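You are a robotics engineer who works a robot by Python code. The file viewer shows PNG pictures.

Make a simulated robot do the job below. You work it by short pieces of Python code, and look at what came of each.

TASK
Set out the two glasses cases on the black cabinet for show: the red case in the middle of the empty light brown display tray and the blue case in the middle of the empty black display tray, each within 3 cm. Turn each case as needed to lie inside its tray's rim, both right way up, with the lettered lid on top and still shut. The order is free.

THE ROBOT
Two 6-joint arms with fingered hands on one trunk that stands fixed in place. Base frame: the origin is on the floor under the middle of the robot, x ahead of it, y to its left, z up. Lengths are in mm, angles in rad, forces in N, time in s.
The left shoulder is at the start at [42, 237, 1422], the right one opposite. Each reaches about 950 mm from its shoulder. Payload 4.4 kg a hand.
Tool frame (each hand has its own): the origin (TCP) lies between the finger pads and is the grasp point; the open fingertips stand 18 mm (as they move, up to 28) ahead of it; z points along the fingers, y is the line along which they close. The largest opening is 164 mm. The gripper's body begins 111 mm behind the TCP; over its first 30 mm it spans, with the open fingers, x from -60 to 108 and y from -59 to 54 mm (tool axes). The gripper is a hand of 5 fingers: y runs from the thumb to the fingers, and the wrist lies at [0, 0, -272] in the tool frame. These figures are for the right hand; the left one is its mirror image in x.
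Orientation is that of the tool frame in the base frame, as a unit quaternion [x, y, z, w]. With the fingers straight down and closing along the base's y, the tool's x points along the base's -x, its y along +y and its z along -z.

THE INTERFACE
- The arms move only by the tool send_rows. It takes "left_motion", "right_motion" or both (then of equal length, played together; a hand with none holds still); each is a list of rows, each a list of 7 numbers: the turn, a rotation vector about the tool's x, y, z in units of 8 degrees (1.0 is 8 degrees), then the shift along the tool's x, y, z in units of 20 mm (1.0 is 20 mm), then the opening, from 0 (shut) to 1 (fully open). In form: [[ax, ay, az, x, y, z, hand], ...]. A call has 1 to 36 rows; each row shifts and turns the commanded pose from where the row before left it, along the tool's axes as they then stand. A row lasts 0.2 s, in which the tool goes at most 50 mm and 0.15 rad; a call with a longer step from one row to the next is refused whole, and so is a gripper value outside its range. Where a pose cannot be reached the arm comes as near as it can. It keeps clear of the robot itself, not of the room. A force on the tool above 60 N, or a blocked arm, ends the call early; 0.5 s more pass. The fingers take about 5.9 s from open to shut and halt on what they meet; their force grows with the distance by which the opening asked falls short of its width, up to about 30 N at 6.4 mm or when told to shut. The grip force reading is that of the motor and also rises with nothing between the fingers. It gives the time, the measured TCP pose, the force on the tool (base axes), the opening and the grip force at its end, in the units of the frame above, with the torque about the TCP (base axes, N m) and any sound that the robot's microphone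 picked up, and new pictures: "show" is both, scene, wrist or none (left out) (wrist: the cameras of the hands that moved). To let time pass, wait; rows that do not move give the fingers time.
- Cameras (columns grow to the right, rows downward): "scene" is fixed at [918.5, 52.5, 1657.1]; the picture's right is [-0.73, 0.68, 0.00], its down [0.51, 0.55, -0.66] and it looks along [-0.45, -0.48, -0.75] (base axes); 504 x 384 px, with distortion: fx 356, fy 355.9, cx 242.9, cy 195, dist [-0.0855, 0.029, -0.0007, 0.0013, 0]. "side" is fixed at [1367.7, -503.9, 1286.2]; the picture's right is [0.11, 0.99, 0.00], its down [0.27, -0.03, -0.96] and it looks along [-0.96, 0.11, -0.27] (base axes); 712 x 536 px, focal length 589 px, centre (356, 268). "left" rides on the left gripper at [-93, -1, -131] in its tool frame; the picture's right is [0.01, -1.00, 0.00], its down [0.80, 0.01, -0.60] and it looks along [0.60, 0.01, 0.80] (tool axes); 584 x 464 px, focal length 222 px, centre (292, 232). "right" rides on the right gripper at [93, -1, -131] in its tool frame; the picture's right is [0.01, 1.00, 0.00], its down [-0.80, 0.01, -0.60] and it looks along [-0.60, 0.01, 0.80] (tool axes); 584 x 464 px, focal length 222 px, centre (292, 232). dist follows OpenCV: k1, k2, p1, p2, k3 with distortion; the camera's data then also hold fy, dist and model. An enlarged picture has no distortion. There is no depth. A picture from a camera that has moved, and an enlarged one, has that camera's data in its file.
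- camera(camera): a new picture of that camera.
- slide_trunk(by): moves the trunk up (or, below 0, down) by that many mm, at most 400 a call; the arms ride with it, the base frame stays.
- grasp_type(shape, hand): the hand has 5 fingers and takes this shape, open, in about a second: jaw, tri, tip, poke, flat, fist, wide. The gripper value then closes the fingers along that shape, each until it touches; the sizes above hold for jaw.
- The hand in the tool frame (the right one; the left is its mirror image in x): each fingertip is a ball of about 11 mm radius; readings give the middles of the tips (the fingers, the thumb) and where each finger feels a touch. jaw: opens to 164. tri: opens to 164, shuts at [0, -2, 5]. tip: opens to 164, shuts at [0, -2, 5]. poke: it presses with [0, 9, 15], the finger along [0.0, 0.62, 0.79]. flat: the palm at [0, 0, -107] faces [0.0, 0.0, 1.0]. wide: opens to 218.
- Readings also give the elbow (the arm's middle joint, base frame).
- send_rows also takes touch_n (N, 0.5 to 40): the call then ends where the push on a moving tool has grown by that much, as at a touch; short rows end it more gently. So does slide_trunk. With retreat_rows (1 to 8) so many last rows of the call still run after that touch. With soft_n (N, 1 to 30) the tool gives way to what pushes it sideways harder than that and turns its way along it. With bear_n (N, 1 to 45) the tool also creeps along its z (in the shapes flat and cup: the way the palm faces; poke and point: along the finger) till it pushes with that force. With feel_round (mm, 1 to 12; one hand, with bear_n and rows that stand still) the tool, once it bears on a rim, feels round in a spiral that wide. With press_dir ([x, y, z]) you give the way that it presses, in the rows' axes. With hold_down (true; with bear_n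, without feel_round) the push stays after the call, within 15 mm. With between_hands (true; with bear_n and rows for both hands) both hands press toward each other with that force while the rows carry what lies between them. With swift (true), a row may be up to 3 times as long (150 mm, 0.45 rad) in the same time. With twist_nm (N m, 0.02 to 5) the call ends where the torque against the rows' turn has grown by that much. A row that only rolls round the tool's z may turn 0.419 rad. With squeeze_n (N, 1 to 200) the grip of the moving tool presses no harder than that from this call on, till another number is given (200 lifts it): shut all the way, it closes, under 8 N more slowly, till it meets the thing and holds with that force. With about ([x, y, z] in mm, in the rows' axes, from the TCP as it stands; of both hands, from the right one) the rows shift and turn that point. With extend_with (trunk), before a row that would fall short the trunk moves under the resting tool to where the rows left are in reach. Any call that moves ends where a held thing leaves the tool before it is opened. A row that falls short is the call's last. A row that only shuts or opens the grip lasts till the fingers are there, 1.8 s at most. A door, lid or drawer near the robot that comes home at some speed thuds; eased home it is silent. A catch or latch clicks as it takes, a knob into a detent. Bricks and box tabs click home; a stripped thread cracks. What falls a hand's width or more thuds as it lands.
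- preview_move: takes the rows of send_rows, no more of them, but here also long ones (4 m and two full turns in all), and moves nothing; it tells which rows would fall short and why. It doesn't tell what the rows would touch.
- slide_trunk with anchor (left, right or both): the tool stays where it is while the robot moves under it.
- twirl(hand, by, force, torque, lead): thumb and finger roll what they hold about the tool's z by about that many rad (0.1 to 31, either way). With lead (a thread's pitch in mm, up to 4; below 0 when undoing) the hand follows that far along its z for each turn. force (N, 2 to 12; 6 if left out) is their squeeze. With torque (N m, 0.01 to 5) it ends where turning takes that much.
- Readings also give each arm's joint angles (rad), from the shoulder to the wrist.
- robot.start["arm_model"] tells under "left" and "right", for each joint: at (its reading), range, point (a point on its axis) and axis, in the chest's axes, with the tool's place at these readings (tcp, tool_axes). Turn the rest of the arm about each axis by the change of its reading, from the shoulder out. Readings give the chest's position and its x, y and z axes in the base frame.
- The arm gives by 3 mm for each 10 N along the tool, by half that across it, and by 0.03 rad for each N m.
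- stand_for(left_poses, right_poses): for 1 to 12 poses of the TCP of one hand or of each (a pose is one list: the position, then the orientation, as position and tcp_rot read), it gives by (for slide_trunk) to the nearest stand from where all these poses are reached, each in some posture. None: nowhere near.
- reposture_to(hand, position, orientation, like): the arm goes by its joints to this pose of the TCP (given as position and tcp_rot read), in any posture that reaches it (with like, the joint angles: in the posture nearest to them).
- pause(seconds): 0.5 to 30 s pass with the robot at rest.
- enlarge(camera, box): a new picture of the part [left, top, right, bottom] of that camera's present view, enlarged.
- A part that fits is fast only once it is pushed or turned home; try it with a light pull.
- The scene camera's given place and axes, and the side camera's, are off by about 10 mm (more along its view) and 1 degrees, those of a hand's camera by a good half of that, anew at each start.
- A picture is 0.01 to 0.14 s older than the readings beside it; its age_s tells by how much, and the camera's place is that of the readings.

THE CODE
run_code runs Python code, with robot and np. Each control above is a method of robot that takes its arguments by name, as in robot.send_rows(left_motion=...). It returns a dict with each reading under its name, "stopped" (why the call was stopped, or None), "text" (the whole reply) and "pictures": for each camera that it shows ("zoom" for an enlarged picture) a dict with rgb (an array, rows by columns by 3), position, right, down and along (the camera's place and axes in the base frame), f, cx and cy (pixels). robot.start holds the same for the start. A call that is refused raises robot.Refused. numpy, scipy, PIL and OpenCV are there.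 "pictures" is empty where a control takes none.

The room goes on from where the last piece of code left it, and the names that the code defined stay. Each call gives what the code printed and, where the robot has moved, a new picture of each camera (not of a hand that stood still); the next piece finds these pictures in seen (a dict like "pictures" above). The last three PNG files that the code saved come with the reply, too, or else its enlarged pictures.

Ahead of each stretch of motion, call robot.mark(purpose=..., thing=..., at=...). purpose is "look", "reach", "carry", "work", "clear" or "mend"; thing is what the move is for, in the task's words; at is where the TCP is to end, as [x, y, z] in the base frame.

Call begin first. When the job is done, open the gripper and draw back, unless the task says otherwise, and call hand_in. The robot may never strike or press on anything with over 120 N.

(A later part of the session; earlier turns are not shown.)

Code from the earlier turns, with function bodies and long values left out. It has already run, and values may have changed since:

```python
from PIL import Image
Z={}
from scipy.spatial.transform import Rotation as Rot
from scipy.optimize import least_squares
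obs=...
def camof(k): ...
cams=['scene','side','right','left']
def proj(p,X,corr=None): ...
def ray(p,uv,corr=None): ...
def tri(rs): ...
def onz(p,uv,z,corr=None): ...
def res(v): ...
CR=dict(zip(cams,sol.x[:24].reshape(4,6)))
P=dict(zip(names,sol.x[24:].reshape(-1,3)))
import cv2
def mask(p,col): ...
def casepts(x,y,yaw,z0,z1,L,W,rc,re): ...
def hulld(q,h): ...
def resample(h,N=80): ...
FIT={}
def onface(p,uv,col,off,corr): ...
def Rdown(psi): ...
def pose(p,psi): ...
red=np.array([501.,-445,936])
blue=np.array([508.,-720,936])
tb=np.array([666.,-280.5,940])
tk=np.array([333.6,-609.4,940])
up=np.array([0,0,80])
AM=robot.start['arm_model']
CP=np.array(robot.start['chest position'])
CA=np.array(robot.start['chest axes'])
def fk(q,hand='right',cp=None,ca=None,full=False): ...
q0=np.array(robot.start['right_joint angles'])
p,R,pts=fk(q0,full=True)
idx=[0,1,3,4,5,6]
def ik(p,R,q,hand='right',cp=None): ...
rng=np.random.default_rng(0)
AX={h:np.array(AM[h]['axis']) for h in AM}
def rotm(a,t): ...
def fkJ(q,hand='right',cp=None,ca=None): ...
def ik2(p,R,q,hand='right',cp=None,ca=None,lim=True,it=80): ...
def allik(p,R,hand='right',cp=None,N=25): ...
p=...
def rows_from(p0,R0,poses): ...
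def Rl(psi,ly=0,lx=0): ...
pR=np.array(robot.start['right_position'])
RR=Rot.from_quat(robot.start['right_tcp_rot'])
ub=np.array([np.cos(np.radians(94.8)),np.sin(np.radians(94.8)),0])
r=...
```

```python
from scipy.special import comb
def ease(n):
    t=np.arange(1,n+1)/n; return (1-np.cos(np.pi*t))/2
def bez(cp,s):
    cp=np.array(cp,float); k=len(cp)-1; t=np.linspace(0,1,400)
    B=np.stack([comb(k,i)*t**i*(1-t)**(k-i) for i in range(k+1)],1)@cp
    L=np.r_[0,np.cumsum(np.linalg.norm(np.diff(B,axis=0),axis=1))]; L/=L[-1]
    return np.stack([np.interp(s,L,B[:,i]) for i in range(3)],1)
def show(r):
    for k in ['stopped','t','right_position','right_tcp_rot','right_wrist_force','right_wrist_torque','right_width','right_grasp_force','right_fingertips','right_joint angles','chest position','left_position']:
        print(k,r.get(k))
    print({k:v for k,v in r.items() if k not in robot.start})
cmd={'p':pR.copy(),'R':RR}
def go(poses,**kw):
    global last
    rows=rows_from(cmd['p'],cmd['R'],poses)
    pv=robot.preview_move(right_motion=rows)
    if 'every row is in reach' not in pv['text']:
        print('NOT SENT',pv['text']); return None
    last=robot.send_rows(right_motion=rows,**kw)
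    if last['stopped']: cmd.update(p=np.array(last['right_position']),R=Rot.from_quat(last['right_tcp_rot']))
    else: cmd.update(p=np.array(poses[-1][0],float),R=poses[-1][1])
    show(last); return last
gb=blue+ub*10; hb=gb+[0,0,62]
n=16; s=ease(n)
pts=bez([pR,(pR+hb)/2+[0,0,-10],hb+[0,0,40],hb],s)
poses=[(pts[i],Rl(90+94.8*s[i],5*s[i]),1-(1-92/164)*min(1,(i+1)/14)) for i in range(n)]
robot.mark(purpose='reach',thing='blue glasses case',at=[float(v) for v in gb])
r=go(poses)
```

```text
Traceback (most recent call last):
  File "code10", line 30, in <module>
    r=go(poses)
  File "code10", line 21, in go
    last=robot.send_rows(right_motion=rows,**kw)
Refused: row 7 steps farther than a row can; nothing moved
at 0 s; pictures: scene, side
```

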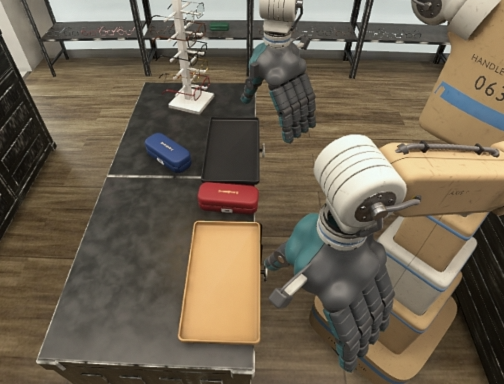

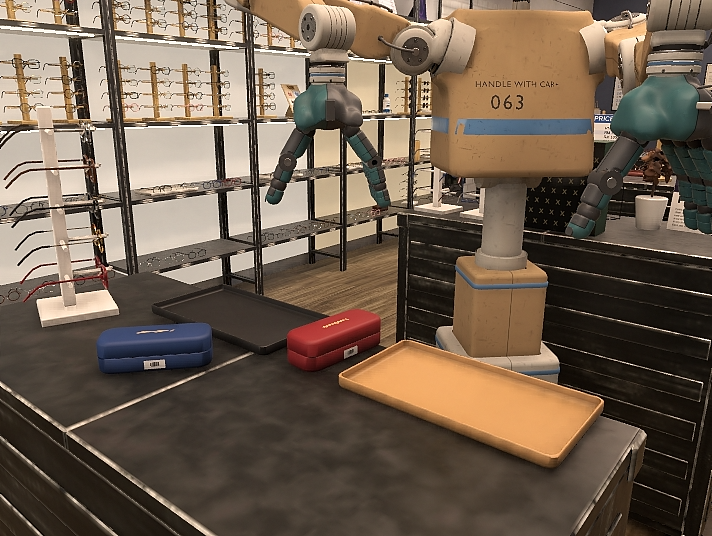

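```python
n=19; s=ease(n)
pts=bez([pR,(pR+hb)/2+[0,0,-10],hb+[0,0,40],hb],s)
poses=[(pts[i],Rl(90+94.8*s[i],5*s[i]),1-(1-92/164)*min(1,(i+1)/16)) for i in range(n)]
robot.mark(purpose='reach',thing='blue glasses case',at=[float(v) for v in gb])
r=go(poses)
print(hb,np.degrees((cmd['R'].inv()*Rot.from_quat(r['right_tcp_rot'])).as_rotvec()))
```

```text
stopped None
t 4.2
right_position [504.6, -711.1, 998.3]
right_tcp_rot [0.737, -0.675, 0.03, 0.026]
right_wrist_force [-0.5, -0.4, 0.1]
right_wrist_torque [-0.04, -0.01, -0.01]
right_width 90.3
right_grasp_force 0.2
right_fingertips [[43.0, 57.5, 6.4], [14.0, 57.0, 7.2], [-14.4, 56.6, 6.4], [-42.5, 57.7, 7.8], [0.1, -59.0, 2.7]]
right_joint angles [0.597, 0.986, 0.0, 0.78, -2.388, 1.595, -0.555]
chest position [10.3, -7.5, 1402.0]
left_position [661.0, -46.3, 1138.7]
{"right joints allow a turn about the tool's z of": [3.491, -2.443]}
[ 507.163 -710.035  998.   ] [ 0.144 -0.452 -0.222]
at 4 s; pictures: scene, right, side
```

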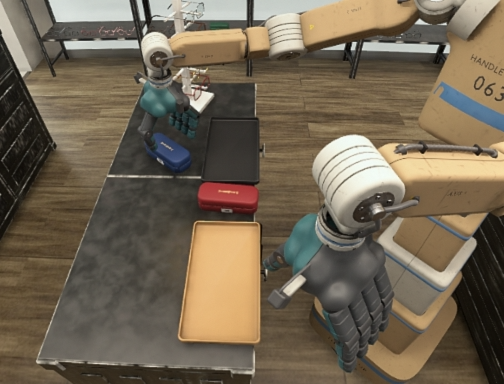

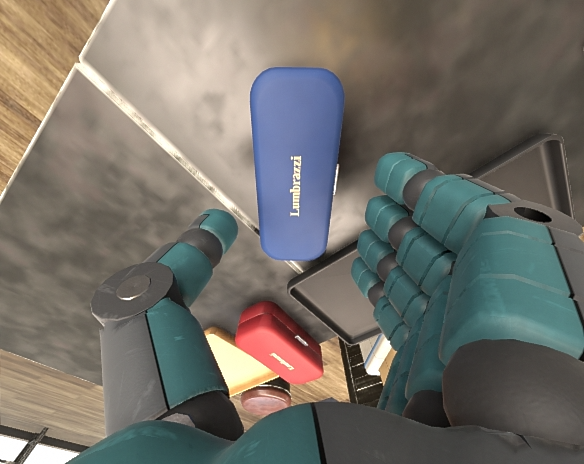

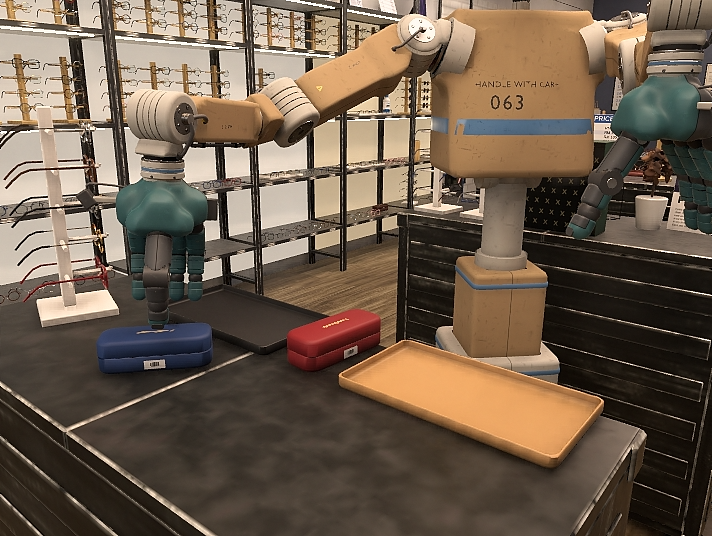

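```python
Z['r3']=robot.enlarge(camera='right', box=[160,50,440,272])['pictures']['zoom']
Z['sd5']=robot.enlarge(camera='side', box=[80,255,260,390])['pictures']['zoom']
Z['r4']=robot.enlarge(camera='right', box=[190,230,420,410])['pictures']['zoom']
print({a:b for a,b in Z['r3'].items() if a!='rgb'})
pm=np.array(last['right_position']); Rm=Rot.from_quat(last['right_tcp_rot'])
tips=pm+Rm.apply(last['right_fingertips']); print(tips)
ims=[]
for k in ['r3','sd5']:
    im=np.ascontiguousarray(Z[k]['rgb']).copy()
    q=proj(Z[k],casepts(*FIT['blue']),CR[camof(k)])
    cv2.polylines(im,[cv2.convexHull(q.round().astype(np.int32))],True,(0,255,0),1)
    for t in tips:
        u=proj(Z[k],t,CR[camof(k)]); rr=11*Z[k]['f']/np.linalg.norm(t-Z[k]['position'])
        cv2.circle(im,tuple(int(round(v)) for v in u),int(round(rr)),(255,255,0),1)
    Image.fromarray(im).save(k+'.png')
Image.fromarray(Z['r4']['rgb']).save('r4.png')
```

```text
{'position': array([ 512.8, -793.5, 1136.1]), 'right': array([-0.995, -0.099, -0.002]), 'down': array([-0.084,  0.841,  0.535]), 'along': array([-0.051,  0.532, -0.845]), 'f': 464.0, 'cx': 275.3, 'cy': 380.1, 'age_s': 0.108}
[[ 451.134 -759.349  995.205]
 [ 449.108 -730.571  992.109]
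 [ 447.02  -702.271  990.655]
 [ 443.484 -674.573  987.029]
 [ 563.406 -706.236  995.745]]
at 4 s; pictures: r3.png, sd5.png, r4.png
```

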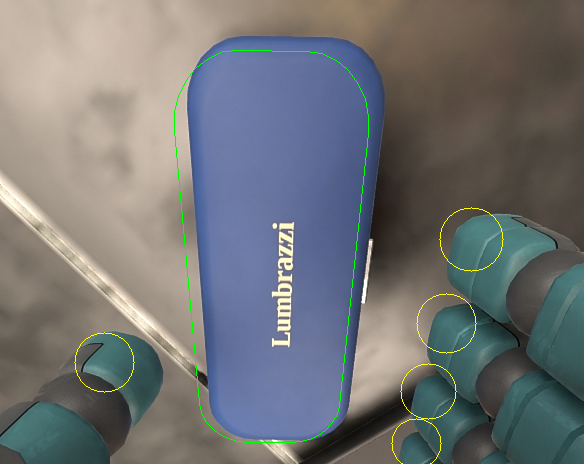

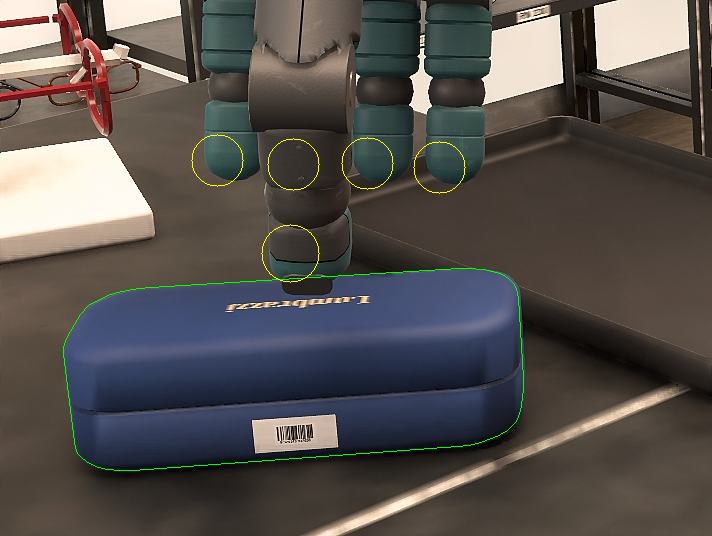

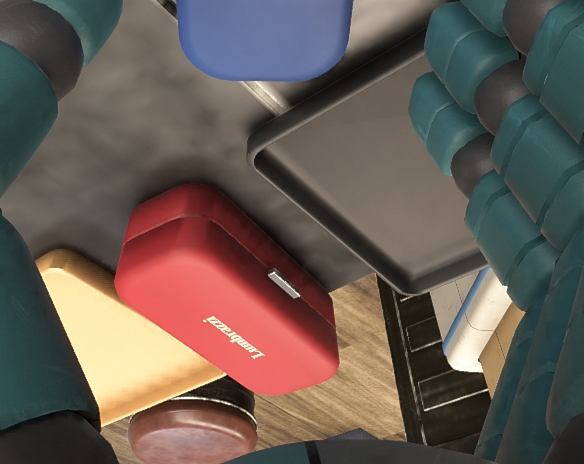

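```python
Z['r5']=seen['right']
obs['blue']['r3']=(283,285); obs['E']['r4']=(248,153); obs['F']['r4']=(406,294); obs['red']['r4']=(233,337); obs['G']['r5']=(557,134)
known=[('sd5',tips[0],(231,156)),('sd5',tips[2],(383,156)),('sd5',tips[3],(455,157)),('sd5',tips[4],(309,252))]
def bundle():
    global CR,P
    names=list(obs)
    def res(v):
        cr=v[:24].reshape(4,6); X=v[24:].reshape(-1,3); r=[]
        for i,n in enumerate(names):
            for k,uv in obs[n].items():
                d=np.linalg.norm(X[i]-Z[k]['position'])
                r+=list((proj(Z[k],X[i],cr[cams.index(camof(k))])-uv)*d/Z[k]['f']/1.2)
        for k,x,uv in known:
            d=np.linalg.norm(x-Z[k]['position'])
            r+=list((proj(Z[k],x,cr[cams.index(camof(k))])-uv)*d/Z[k]['f']/np.array([2,5]))
        for i in range(4):
            s=1 if i<2 else .55
            r+=list(cr[i,:3]/(np.array([6,6,10])*s))+list(cr[i,3:]/(0.011*s))
        r+=list((X[:8,2]-X[:8,2].mean())/.5)+[(X[8,2]-X[9,2])/.5]
        return np.array(r)
    sol=least_squares(res,np.r_[np.concatenate([CR[c] for c in cams]),np.array([P[n] for n in names]).ravel()],x_scale='jac')
    CR=dict(zip(cams,sol.x[:24].reshape(4,6))); P=dict(zip(names,sol.x[24:].reshape(-1,3)))
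    sd=np.sqrt(np.diag(np.linalg.inv(sol.jac.T@sol.jac)))[24:].reshape(-1,3)
    print(sol.cost,CR)
    for (n,x),s in zip(P.items(),sd): print(n,x.round(1),s.round(1))
    print(np.mean([P[k] for k in 'ABCD'],0),np.mean([P[k] for k in 'EFGH'],0))
bundle()
def fitcase(col,views,v0):
    H={k:resample(mask(Z[k],col)) for k in views}
    def rs(v):
        pts=casepts(*v); r=[]
        for k in views:
            q=proj(Z[k],pts,CR[camof(k)]); d=np.linalg.norm(pts[0]-Z[k]['position'])
            r+=list(hulld(q,H[k])*d/Z[k]['f'])
        return np.array(r)
    s=least_squares(rs,v0,loss='soft_l1',x_scale=[1,1,.01,1,1,1,1,1,1])
    print(col,s.x,np.degrees(s.x[2]),np.abs(s.fun).mean()); return s.x
FIT['blue']=fitcase('blue',['sc1','sd1','r3'],FIT['blue'])
FIT['red']=fitcase('red',['sc1','sd2','r1'],FIT['red'])
```

```text
3269.2629176042346 {'scene': array([-3.33 , 23.778, 48.982, -0.055,  0.014,  0.003]), 'side': array([ 59.964, -16.599,  47.906,   0.003,   0.088,  -0.006]), 'right': array([-29.92 ,  74.972,  -0.14 ,  -0.108,  -0.055,  -0.087]), 'left': array([23.809,  1.256,  7.118,  0.009, -0.025,  0.008])}
A [ 625.3 -454.7  944.9] [1.  1.  2.1]
B [ 518.4 -343.6  945.9] [1.3 1.2 2.2]
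C [ 715.  -139.4  944.1] [1.7 1.8 2.2]
D [ 827.9 -246.1  945.2] [1.8 1.6 2.2]
E [ 516.3 -555.9  946.1] [1.  0.8 2.1]
F [ 413.3 -439.2  948. ] [1.3 1.1 2.1]
G [ 198.4 -708.3  938.5] [3.  1.5 2.2]
H [ 297.4 -781.6  941.7] [2.1 1.6 2.2]
red [ 520.5 -448.9  984.6] [0.9 0.9 2. ]
blue [ 527.5 -700.1  985. ] [1.4 1.2 2. ]
redlab [ 540.8 -433.5  941. ] [1.4 1.3 2.4]
bluelab [ 559.5 -709.3  942.8] [2.  1.6 2.4]
[ 671.648 -295.97   945.017] [ 356.354 -621.246  943.604]
blue [ 520.257 -717.218    1.657  929.002  973.518  157.865   64.909   21.607    0.004] 94.91519243240425 6.379786588116713
red [ 520.152 -453.465    2.245  934.549  976.229  152.711   64.722   24.526   -0.077] 128.62761836907003 2.3325097422147936
at 4 s; pictures: none, as the robot has not moved
```

```python
del obs['G']['r5']; obs['H']['r5']=(557,134)
bundle()
FIT['blue']=fitcase('blue',['sc1','sd1','r3'],[508,-720,1.654,904,955,164,69,23,7])
FIT['red']=fitcase('red',['sc1','sd2','r1'],[501,-445,2.263,904,955,164,69,23,7])
print(onface(Z['sd1'],(295,353),'blue',34.4,CR['side']))
```

```text
16.013710545206774 {'scene': array([-2.428,  0.094, -7.532, -0.016, -0.006, -0.01 ]), 'side': array([-3.616, -3.243, -7.65 , -0.001,  0.008,  0.005]), 'right': array([-3.778, -2.204,  1.548,  0.   ,  0.002, -0.001]), 'left': array([ 0.941,  0.291,  3.205, -0.001, -0.002,  0.002])}
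A [ 615.5 -453.1  918.3] [1.1 0.9 2.2]
B [ 494.9 -334.6  918. ] [1.4 1.1 2.2]
C [ 718.4 -114.8  918.1] [1.7 1.6 2.2]
D [ 835.3 -232.3  918.1] [1.8 1.4 2.2]
E [ 501.5 -564.3  917.9] [1.  0.8 2.2]
F [ 385.1 -445.5  918.2] [1.3 1.1 2.2]
G [ 159.8 -665.7  918.2] [2.9 1.8 2.2]
H [ 278.9 -785.2  918.2] [2.1 1.5 2.2]
red [ 499.2 -448.9  953.9] [1.  0.8 2.1]
blue [ 507.5 -725.5  953.6] [1.4 1.1 2.1]
redlab [ 525.3 -427.5  913.9] [1.4 1.2 2.4]
bluelab [ 541.3 -722.8  913.9] [2.1 1.5 2.5]
[ 666.06  -283.709  918.1  ] [ 331.295 -615.175  918.132]
blue [ 507.946 -726.021    1.652  902.681  952.469  164.562   68.163   20.993    4.877] 94.67289151863507 0.47360162139086287
red [ 500.211 -449.811    2.261  903.047  953.008  164.365   68.875   22.122    4.485] 129.56472866536308 0.7201476910679891
[ 542.086 -721.442  926.696]
at 4 s; pictures: none, as the robot has not moved
```

```python
gb=np.array([508.0,-715.0,927.0])
n=8; s=ease(n)
pts=bez([cmd['p'],gb+[0,0,45],gb],s)
robot.mark(purpose='reach',thing='blue glasses case',at=[float(v) for v in gb])
r=go([(pts[i],Rl(184.7,5),92/164) for i in range(n)],touch_n=6)
if r:
    pm=np.array(last['right_position']); Rm=Rot.from_quat(last['right_tcp_rot'])
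    print(pm+Rm.apply(last['right_fingertips']), np.degrees((cmd['R'].inv()*Rm).as_rotvec()))
    robot.enlarge(camera='side', box=[80,255,260,390]); robot.enlarge(camera='scene', box=[120,100,230,184])
```

```text
stopped None
t 7.8
right_position [510.3, -718.5, 928.1]
right_tcp_rot [0.736, -0.676, 0.03, 0.025]
right_wrist_force [0.6, 0.5, 0.0]
right_wrist_torque [0.0, -0.01, -0.02]
right_width 91.0
right_grasp_force 0.1
right_fingertips [[43.0, 57.5, 6.4], [14.0, 57.0, 7.2], [-14.4, 56.6, 6.4], [-42.5, 57.7, 7.8], [0.9, -59.7, 3.3]]
right_joint angles [0.716, 0.894, 0.0, 0.422, -2.485, 1.37, -0.696]
chest position [10.6, -7.3, 1402.0]
left_position [661.2, -46.0, 1138.3]
{"right joints allow a turn about the tool's z of": [3.84, -2.269]}
[[ 456.705 -766.596  924.855]
 [ 454.763 -737.808  921.799]
 [ 452.756 -709.5    920.384]
 [ 449.302 -681.788  916.794]
 [ 569.894 -714.576  925.105]] [ 0.229 -0.53  -0.156]
at 8 s; pictures: scene, right, side, 071_zoom.png, 072_zoom.png
```

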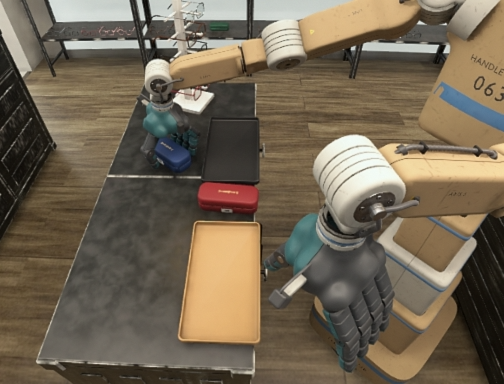

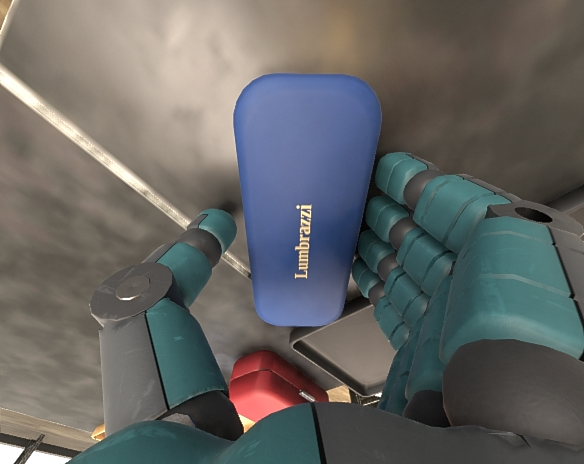

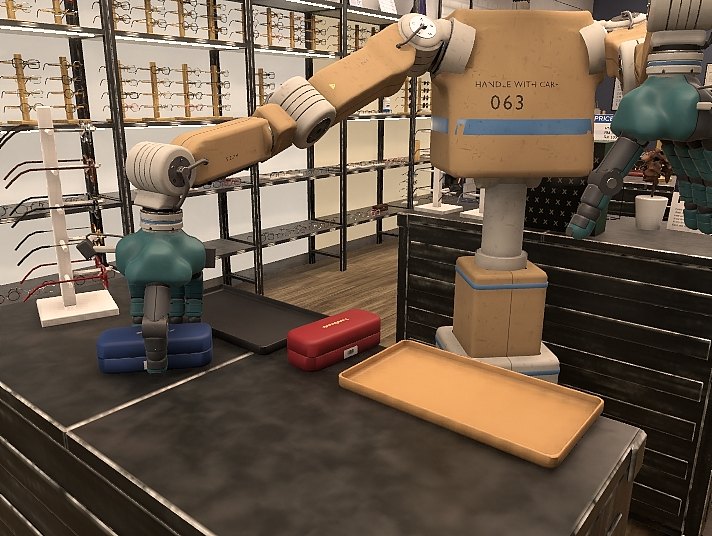

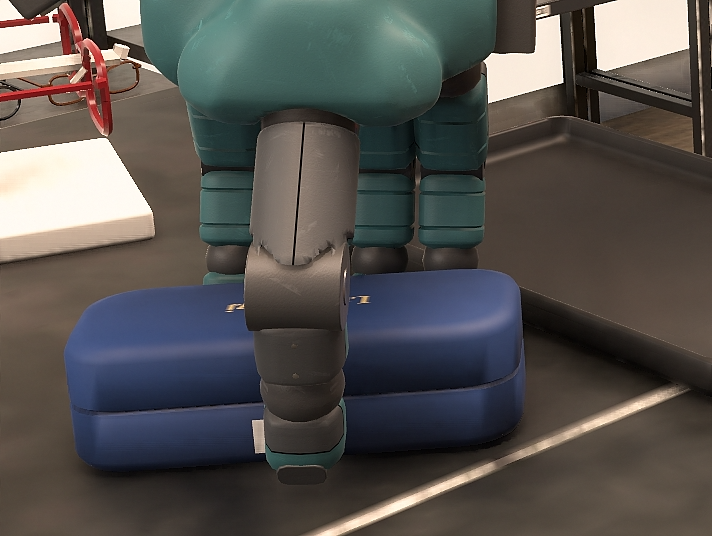

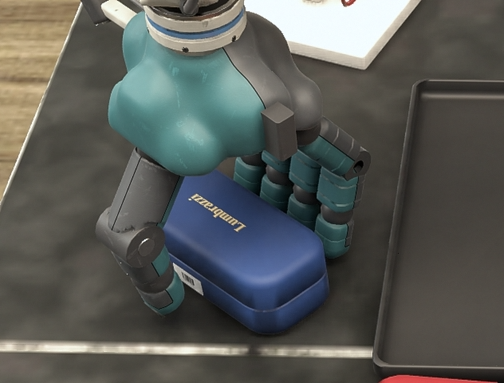

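```python
gb=np.array([506.0,-715.0,925.8])
robot.mark(purpose='reach',thing='blue glasses case',at=[float(v) for v in gb])
r=go([(gb,Rl(184.7,5),0)]*2,squeeze_n=16)
print(r['text'])
Z['sd6']=robot.enlarge(camera='side', box=[80,255,260,390])['pictures']['zoom']; robot.enlarge(camera='scene', box=[120,100,230,184])
```

```text
stopped None
t 8.7
right_position [506.3, -716.7, 924.9]
right_tcp_rot [0.735, -0.677, 0.029, 0.025]
right_wrist_force [0.2, 0.4, 0.7]
right_wrist_torque [0.0, -0.01, 0.03]
right_width 71.9
right_grasp_force 0.0
right_fingertips [[42.8, 47.9, 7.1], [14.5, 46.5, 7.1], [-14.1, 47.2, 7.2], [-42.7, 47.6, 6.6], [-0.7, -51.0, 2.7]]
right_joint angles [0.682, 0.897, 0.0, 0.471, -2.471, 1.386, -0.677]
chest position [10.6, -7.3, 1402.0]
left_position [661.3, -45.8, 1138.4]
{"right joints allow a turn about the tool's z of": [3.84, -2.269]}
t: 8.7
left_position: [661.3, -45.8, 1138.4]
left_tcp_rot: [-0.002, 1.0, 0.002, -0.002]
left_wrist_force: [0.2, -0.9, -0.3]
left_wrist_torque: [-0.01, -0.02, -0.01]
left_width: 163.8
left_grasp_force: 0.1
left_shape: jaw
left_fingertips: [[-43.1, 93.2, 6.1], [-13.9, 93.7, 6.1], [13.8, 93.2, 6.3], [43.1, 92.5, 6.3], [-0.6, -96.5, 2.6]]
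left_joint angles: [1.401, -0.126, 0.0, 0.569, 0.211, -1.848, 2.063]
left_elbow: [366.4, 106.5, 1353.0]
right_position: [506.3, -716.7, 924.9]
right_tcp_rot: [0.735, -0.677, 0.029, 0.025]
right_wrist_force: [0.2, 0.4, 0.7]
right_wrist_torque: [0.0, -0.01, 0.03]
right_width: 71.9
right_grasp_force: 0.0
right_shape: jaw
right_fingertips: [[42.8, 47.9, 7.1], [14.5, 46.5, 7.1], [-14.1, 47.2, 7.2], [-42.7, 47.6, 6.6], [-0.7, -51.0, 2.7]]
right_joint angles: [0.682, 0.897, 0.0, 0.471, -2.471, 1.386, -0.677]
right_elbow: [244.4, -493.2, 1267.1]
right joints allow a turn about the tool's z of: [3.84, -2.269]
trunk travel left (down, up): [-656.0, 86.0]
chest position: [10.6, -7.3, 1402.0]
chest axes: [[1.0, 0.0, -0.0091], [0.0, 1.0, 0.0046], [0.0091, -0.0046, 0.9999]]
at 9 s; pictures: scene, right, side, 076_zoom.png, 077_zoom.png
```

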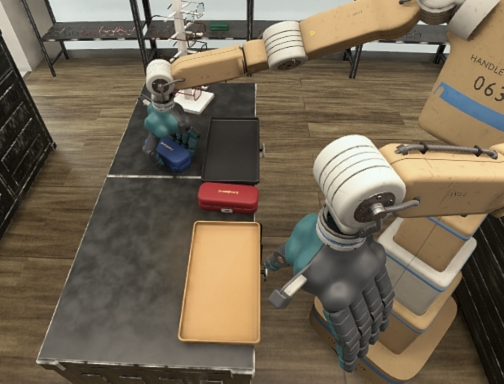

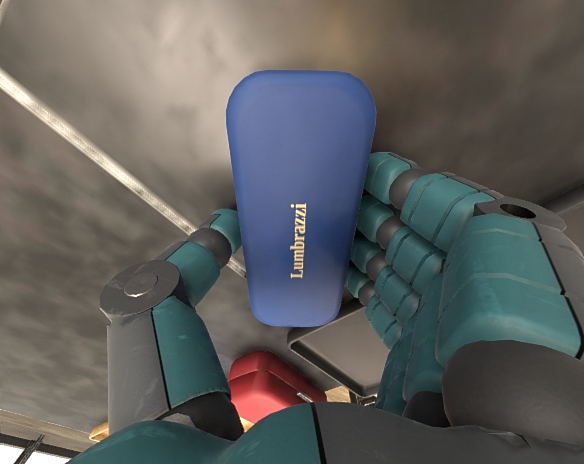

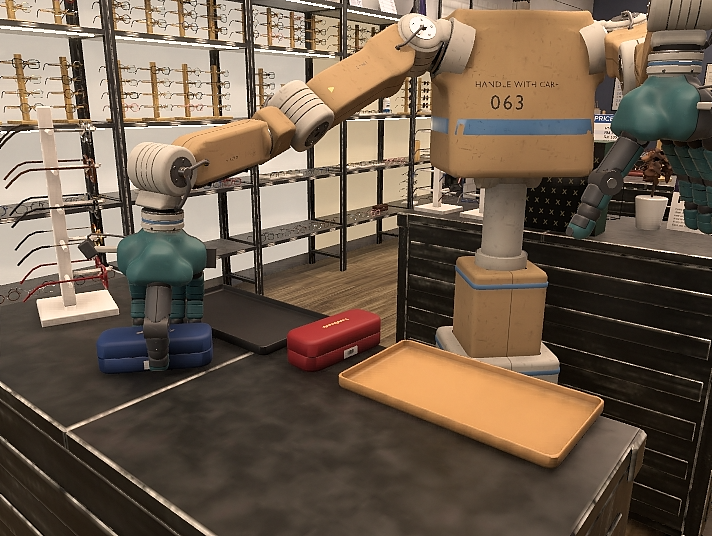

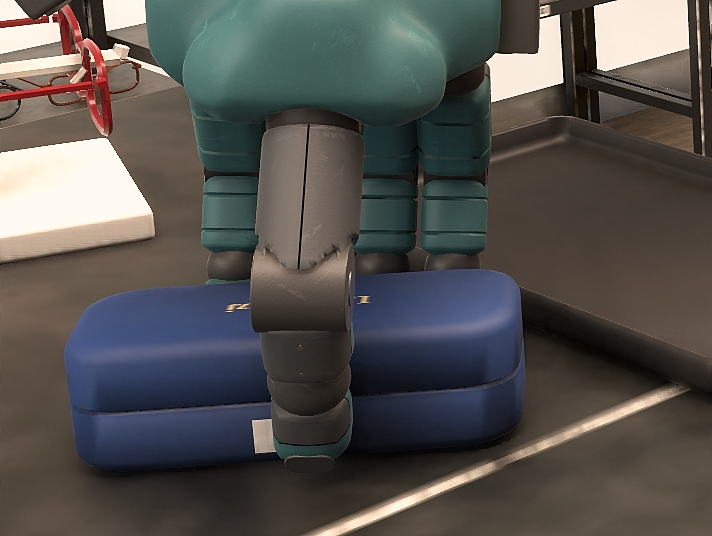

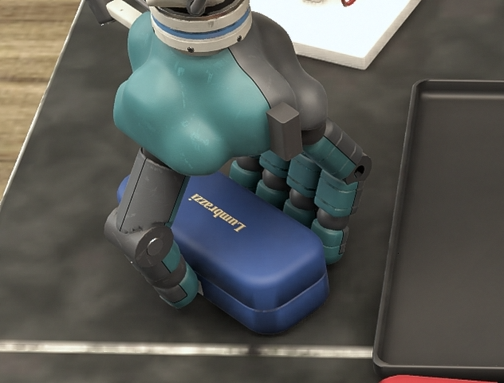

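```python
r=go([(gb,Rl(184.7,5),0)],squeeze_n=16)
Z['sd6']=robot.enlarge(camera='side', box=[80,255,260,390])['pictures']['zoom']
```

```text
stopped None
t 9.7
right_position [505.9, -716.8, 925.0]
right_tcp_rot [0.735, -0.677, 0.029, 0.024]
right_wrist_force [-0.9, -0.8, 0.6]
right_wrist_torque [0.03, -0.04, 0.01]
right_width 65.2
right_grasp_force 0.0
right_fingertips [[43.8, 39.8, 6.2], [14.7, 40.4, 6.8], [-13.4, 39.7, 6.4], [-42.9, 39.7, 6.8], [0.2, -52.1, 3.2]]
right_joint angles [0.682, 0.897, 0.0, 0.473, -2.47, 1.384, -0.677]
chest position [10.3, -7.3, 1402.0]
left_position [660.7, -45.8, 1137.6]
{'left_mean force': [0.03, 0.11, 0.14], 'right_mean force': [-0.12, -0.07, -0.02], 'right_touch': [None, [14.1, 33.3, -1.2], None, [-42.6, 29.2, 7.1], [0.0, -39.8, 3.2]], "right joints allow a turn about the tool's z of": [3.84, -2.269]}
at 10 s; pictures: scene, right, side, 081_zoom.png
```

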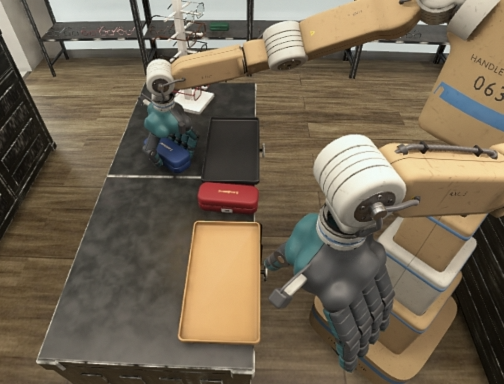

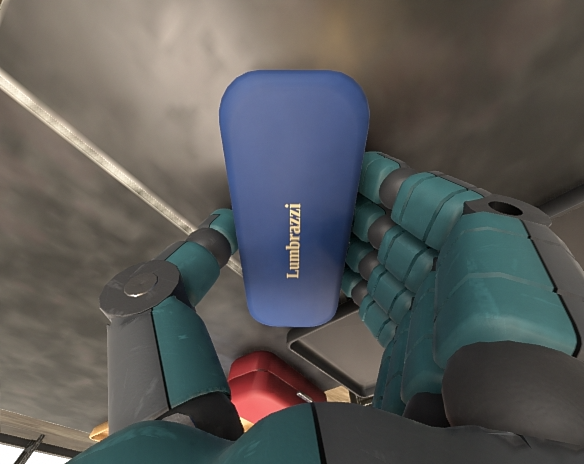

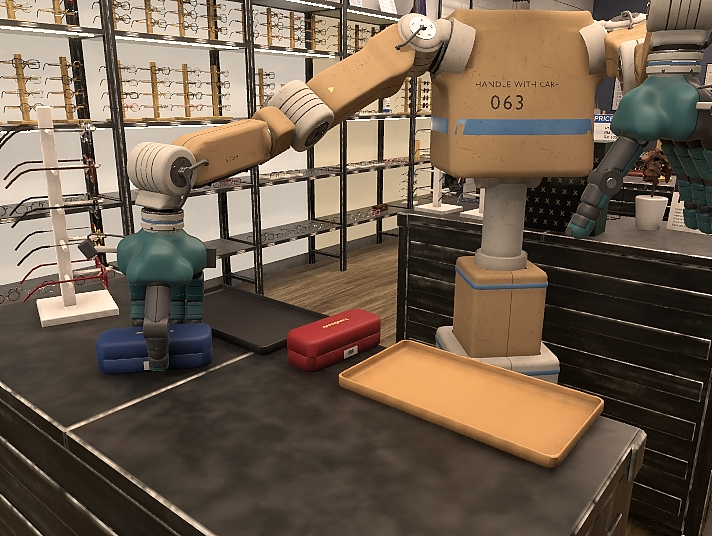

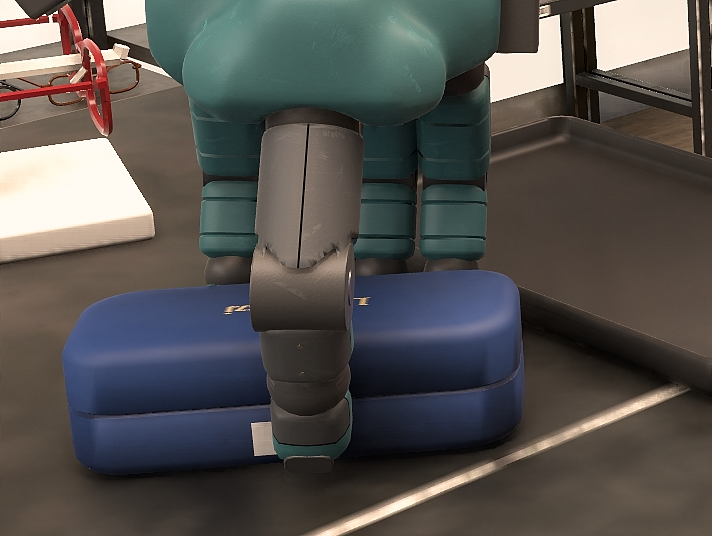

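```python
last=robot.pause(seconds=0.5); show(last)
```

```text
stopped None
t 10.2
right_position [506.0, -716.9, 924.8]
right_tcp_rot [0.735, -0.677, 0.029, 0.024]
right_wrist_force [-0.1, -1.3, 0.6]
right_wrist_torque [0.01, 0.02, -0.01]
right_width 65.3
right_grasp_force 0.0
right_fingertips [[42.8, 38.6, 6.1], [14.6, 38.2, 7.1], [-14.1, 36.9, 7.1], [-43.5, 37.1, 7.1], [0.2, -54.8, 2.6]]
right_joint angles [0.682, 0.897, 0.0, 0.471, -2.47, 1.384, -0.679]
chest position [10.4, -7.4, 1402.0]
left_position [660.8, -45.9, 1137.5]
{'left_mean force': [-0.13, -0.14, -0.06], 'right_mean force': [-0.35, -0.05, 0.1], 'right_touch': [None, [14.3, 31.1, -1.4], None, None, [-0.1, -41.9, 2.2]]}
at 10 s; pictures: scene, side
```

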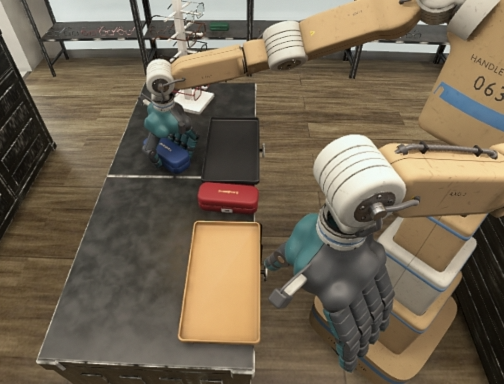

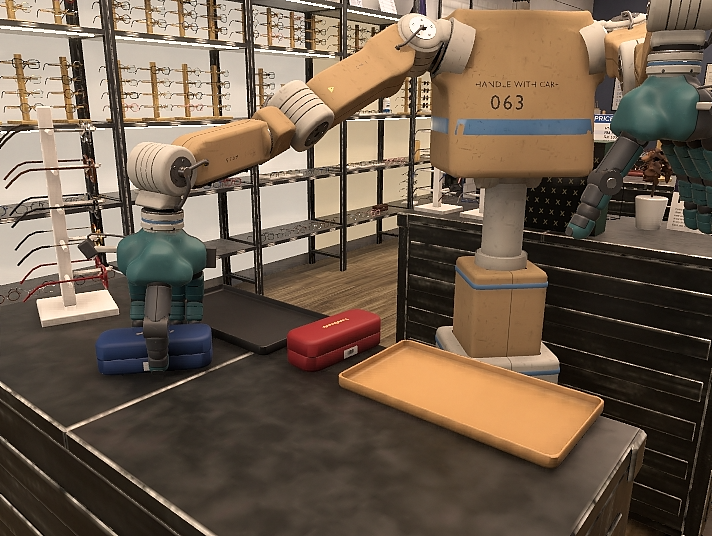

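```python
last=robot.pause(seconds=1.0); show(last)
Z['sd6']=robot.enlarge(camera='side', box=[80,255,260,390])['pictures']['zoom']; robot.enlarge(camera='scene', box=[120,100,230,184]); Z['r6']=robot.enlarge(camera='right', box=[100,50,480,352])['pictures']['zoom']
```

```text
stopped None
t 11.2
right_position [506.3, -716.8, 924.5]
right_tcp_rot [0.736, -0.676, 0.029, 0.025]
right_wrist_force [-0.9, 0.1, 0.3]
right_wrist_torque [0.0, 0.0, 0.02]
right_width 63.6
right_grasp_force 15.5
right_fingertips [[43.2, 34.6, 6.2], [14.5, 35.3, 5.9], [-12.9, 34.9, 6.9], [-42.6, 35.0, 5.9], [0.4, -53.7, 2.9]]
right_joint angles [0.682, 0.897, 0.0, 0.471, -2.471, 1.384, -0.677]
chest position [10.7, -7.5, 1402.0]
left_position [661.0, -46.0, 1137.7]
{'left_mean force': [-0.03, 0.16, 0.42], 'right_mean force': [-0.21, -0.05, 0.21], 'right_touch': [[42.5, 24.9, 6.3], [14.1, 30.1, -2.5], [-14.3, 25.8, 6.5], [-42.5, 26.3, 5.7], [-0.2, -41.7, 1.7]]}
at 11 s; pictures: scene, side, 086_zoom.png, 087_zoom.png, 088_zoom.png
```

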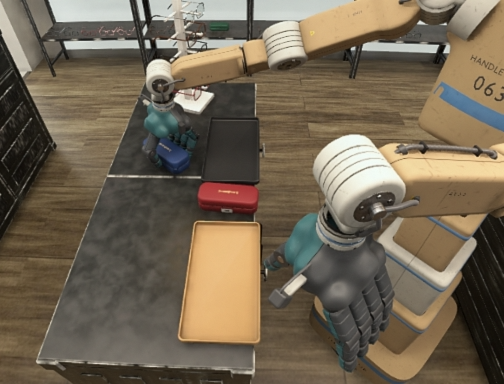

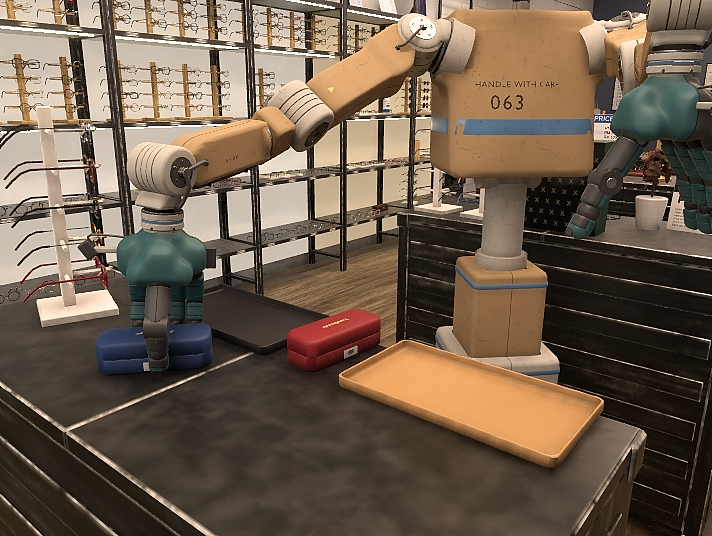

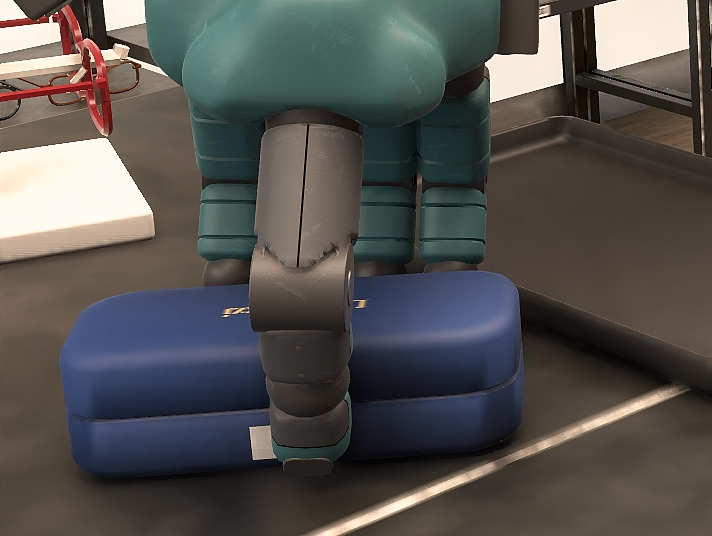

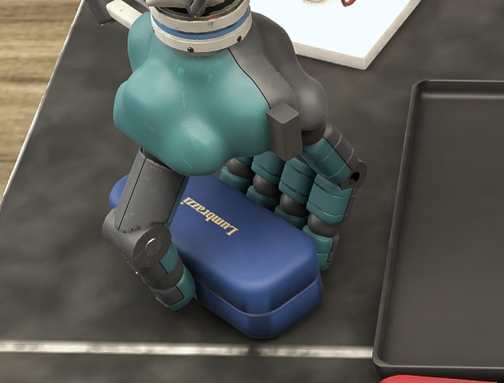

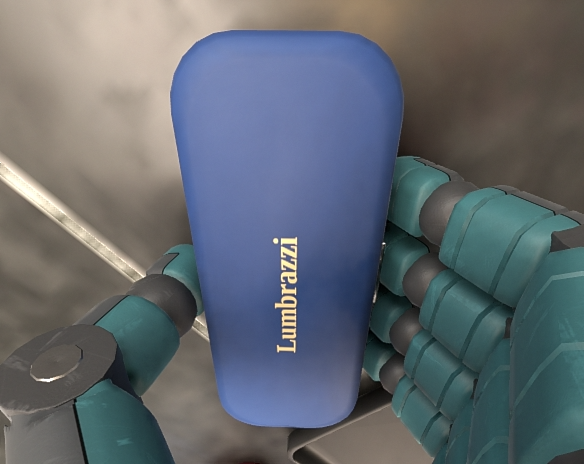

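```python
ck=np.mean([P[k] for k in 'EFGH'],0); cb=np.mean([P[k] for k in 'ABCD'],0)
pk=ck-Rdown(134.7).apply([9.5,-8,0]); pk[2]=928.5
hk=pk+[0,0,24]
n=16; s=ease(n)
pts=bez([gb,gb+[0,0,60],gb+[0,0,85],hk+[0,0,55],hk+[0,0,25],hk],s)
fr=np.linalg.norm(pts[:,:2]-gb[:2],axis=1)/np.linalg.norm(hk[:2]-gb[:2])
print(np.c_[pts,fr*50])
robot.mark(purpose='carry',thing='blue glasses case',at=[float(v) for v in pk])
r=go([(pts[i],Rl(184.7-50*fr[i],5),0) for i in range(n)])
Z['sd7']=robot.enlarge(camera='side', box=[135,235,355,385])['pictures']['zoom']; Z['sc7']=robot.enlarge(camera='scene', box=[170,100,290,192])['pictures']['zoom']; Z['r7']=robot.enlarge(camera='right', box=[100,50,480,352])['pictures']['zoom']
```

```text
[[ 505.999 -714.999  928.388    0.   ]
 [ 505.925 -714.952  936.05     0.021]
 [ 505.111 -714.425  948.449    0.256]
 [ 500.859 -711.677  964.318    1.481]
 [ 489.202 -704.143  979.004    4.839]
 [ 471.448 -692.667  988.561    9.953]
 [ 450.72  -679.27   993.825   15.924]
 [ 428.743 -665.065  996.012   22.254]
 [ 406.687 -650.808  995.766   28.607]
 [ 385.571 -637.161  993.389   34.69 ]
 [ 366.384 -624.759  988.969   40.217]
 [ 350.192 -614.293  982.367   44.881]
 [ 338.481 -606.723  973.247   48.254]
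 [ 333.209 -603.316  962.676   49.773]
 [ 332.435 -602.816  955.087   49.996]
 [ 332.421 -602.806  952.5     50.   ]]
stopped None
t 15.5
right_position [328.9, -600.7, 954.6]
right_tcp_rot [-0.379, 0.925, -0.015, -0.038]
right_wrist_force [0.6, 0.1, -0.9]
right_wrist_torque [0.02, 0.0, -0.01]
right_width 62.5
right_grasp_force 15.7
right_fingertips [[43.0, 35.1, 6.5], [13.6, 35.1, 7.6], [-14.4, 35.7, 7.4], [-41.8, 35.0, 7.1], [0.4, -53.7, 2.9]]
right_joint angles [-0.159, 1.211, 0.0, 1.695, -2.002, 1.518, 0.869]
chest position [9.0, -6.4, 1403.0]
left_position [660.9, -46.6, 1138.2]
{'right_touch': [[42.8, 25.8, 7.0], [14.2, 27.3, 2.8], [-14.4, 26.1, 5.4], [-43.2, 25.5, 6.0], [0.1, -42.1, 3.8]], "right joints allow a turn about the tool's z of": [2.094, -3.84]}
at 16 s; pictures: scene, right, side, 092_zoom.png, 093_zoom.png, 094_zoom.png
```

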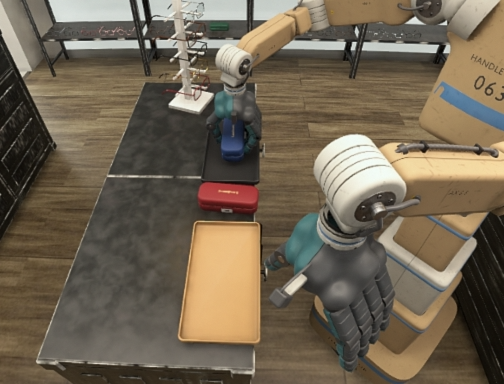

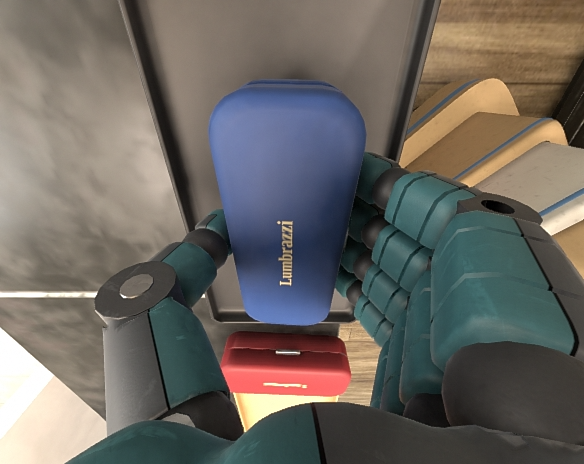

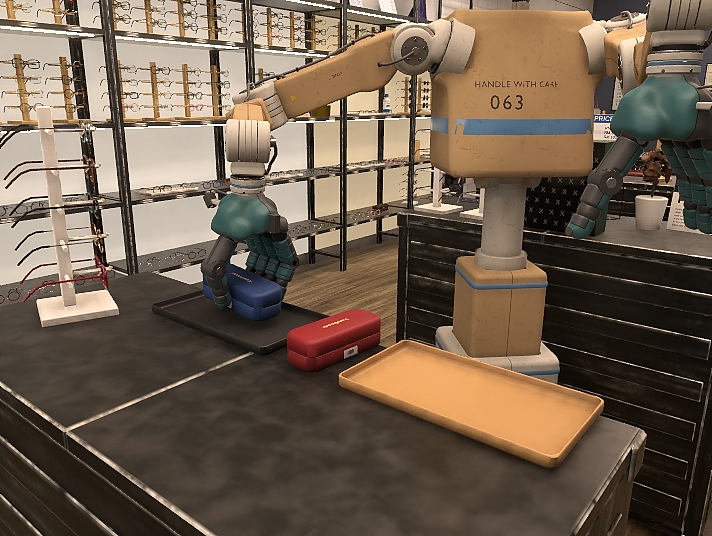

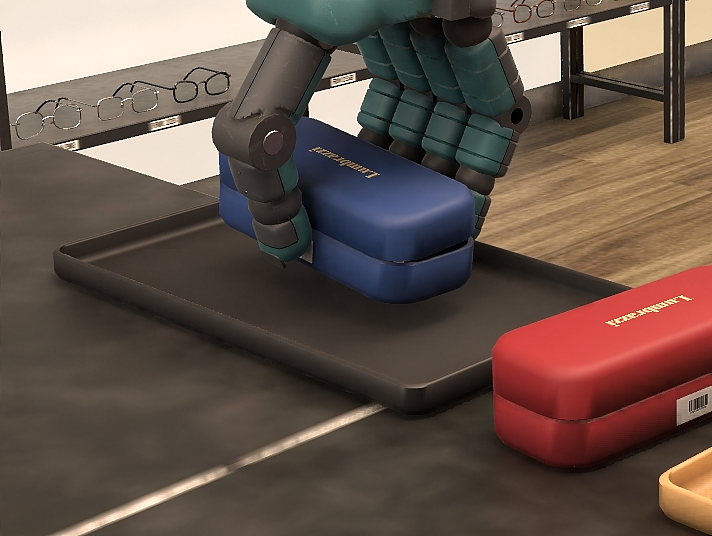

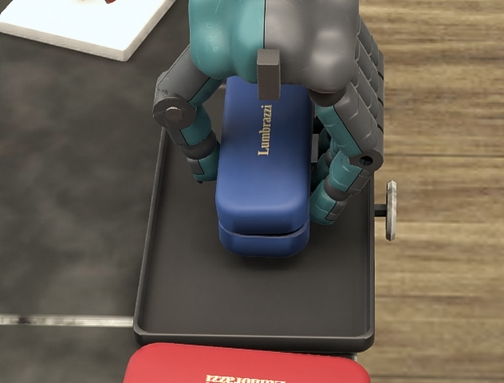

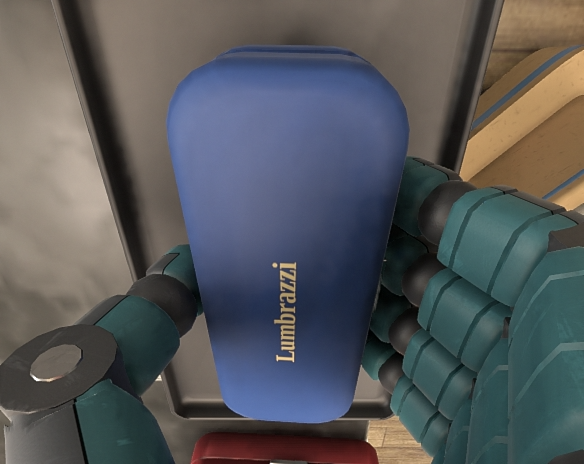

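```python
Z['sd8']=robot.enlarge(camera='side', box=[190,250,310,340])['pictures']['zoom']; Z['sc8']=robot.enlarge(camera='scene', box=[195,110,275,171])['pictures']['zoom']
def letter_ends(p,box):
    x0,y0,x1,y1=box; im=p['rgb'][y0:y1,x0:x1].astype(int)
    m=(im[...,0]>im[...,2]+5)&(im[...,0]>110)
    ys,xs=np.nonzero(m); Q=np.c_[xs+x0,ys+y0].astype(float); c=Q.mean(0); u=np.linalg.svd(Q-c,full_matrices=False)[2][0]; t=(Q-c)@u
    return c+u*t.min(),c+u*t.max()
print(letter_ends(Z['r6'],(265,225,310,365)),letter_ends(Z['r7'],(265,250,310,375)))
pm=np.array(last['right_position']); Rm=Rot.from_quat(last['right_tcp_rot'])
def maskpts(p,col):
    hsv=cv2.cvtColor(np.ascontiguousarray(p['rgb']),cv2.COLOR_RGB2HSV).astype(int); h,s,v=hsv[...,0],hsv[...,1],hsv[...,2]
    return ((h>104)&(h<130)&(s>60)&(v>18))
base=casepts(0,0,0,-25,25,164.5,68.5,21.5,5)
def place(v): return (Rot.from_euler('z',v[3])*Rot.from_euler('y',v[4])*Rot.from_euler('x',v[5])).apply(base)+v[:3]
pts_={'r7':resample(mask(Z['r7'],'blue')),
      'sd7':np.array([(219,160),(219,185),(219,210),(228,224),(245,236),(330,279),(360,295),(390,303),(420,301),(455,288),(471,275),(474,215),(470,188),(450,177),(400,155),(350,133),(315,118)],float),
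      'sc7':np.array([(215,212),(218,170),(222,120),(221,245),(232,254),(260,256),(290,256),(306,247),(310,215),(312,120)],float)}
def rs(v):
    X=place(v); return np.concatenate([hulld(proj(Z[k],X,CR[camof(k)]),h)*np.linalg.norm(X[0]-Z[k]['position'])/Z[k]['f'] for k,h in pts_.items()])
s_=least_squares(rs,[328,-613,955,np.radians(44.7),0,0],loss='soft_l1',x_scale=[1,1,1,.01,.01,.01]); v=s_.x
print(v[:3],np.degrees(v[3:]),np.abs(s_.fun).mean(),place(v)[:,2].min()); print('in tool',Rm.inv().apply(v[:3]-pm))
print(np.degrees((Rdown(134.7).inv()*Rm).as_rotvec()), pm+Rm.apply(last['right_fingertips']))
```

```text
(array([287.959, 237.996]), array([287.904, 351.005])) (array([286.581, 262.975]), array([286.762, 361.011]))
[ 330.796 -610.053  960.589] [43.798  6.19   0.954] 1.1348616070979693 927.1820019021135
in tool [ 5.683 -7.988 -5.553]
[-0.066  4.68   0.139] [[ 273.356 -606.13   951.667]
 [ 294.168 -585.631  948.172]
 [ 313.641 -565.61   946.087]
 [ 333.607 -546.929  944.15 ]
 [ 366.123 -639.407  951.686]]
at 16 s; pictures: 096_zoom.png, 097_zoom.png
```

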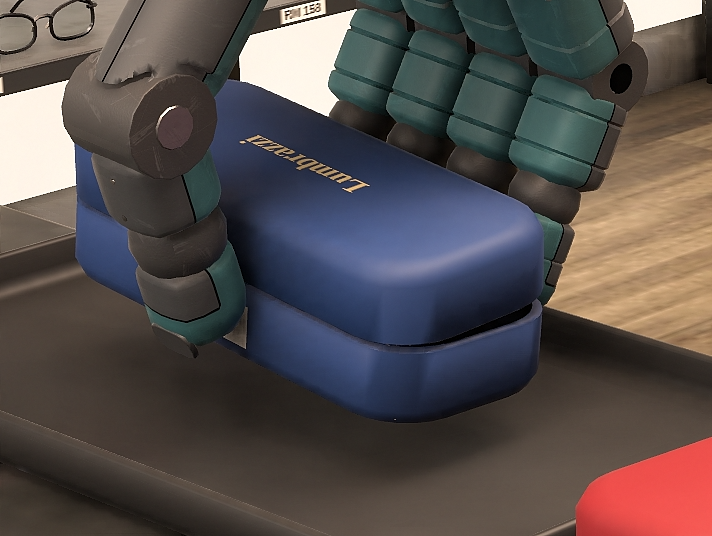

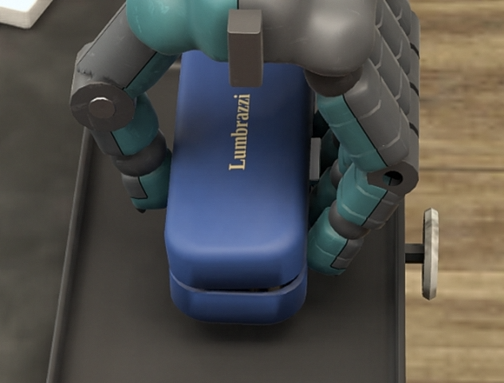

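```python
p0=cmd['p'].copy(); pk=p0+[1.0,-4.5,0]; pk[2]=920.0
zs=[948,943,938,934,931,928.5,926.5,925,923.5,922,920.5]
fs=[.2,.5,.8,1,1,1,1,1,1,1,1]
robot.mark(purpose='carry',thing='blue glasses case',at=[float(pk[0]),float(pk[1]),926.0])
r=go([(np.r_[(p0+(pk-p0)*f)[:2],z],Rl(134.7+.7*f,5-5.7*f),0) for z,f in zip(zs,fs)],touch_n=3)
Z['sd8']=robot.enlarge(camera='side', box=[190,260,310,350])['pictures']['zoom']; Z['sc8']=robot.enlarge(camera='scene', box=[170,100,290,192])['pictures']['zoom']
```

```text
stopped stopped in row 9 (right hand): the force on the tool changed by as much as was asked; the commanded pose now lies on the row's line, as far along as the tool got
t 17.8
right_position [329.5, -605.7, 930.9]
right_tcp_rot [-0.386, 0.922, 0.003, 0.009]
right_wrist_force [-0.5, -0.4, -0.5]
right_wrist_torque [0.13, -0.09, 0.0]
right_width 62.5
right_grasp_force 16.0
right_fingertips [[43.0, 35.1, 6.5], [13.6, 35.1, 7.6], [-14.4, 35.7, 7.4], [-41.8, 35.0, 7.1], [0.4, -53.7, 2.9]]
right_joint angles [-0.211, 1.211, 0.0, 1.628, -1.923, 1.368, 0.77]
chest position [8.8, -6.5, 1403.0]
left_position [661.1, -46.4, 1138.0]
{'right_touch': [[43.0, 25.6, 6.0], [14.2, 26.8, 3.2], [-14.1, 26.0, 5.6], [-42.5, 26.8, 6.0], [0.0, -42.1, 2.3]], "right joints allow a turn about the tool's z of": [2.269, -3.665], 'stopped in row 9 (right hand)': "the force on the tool changed by as much as was asked; the commanded pose now lies on the row's line, as far along as the tool got"}
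at 18 s; pictures: scene, right, side, 100_zoom.png, 101_zoom.png
```

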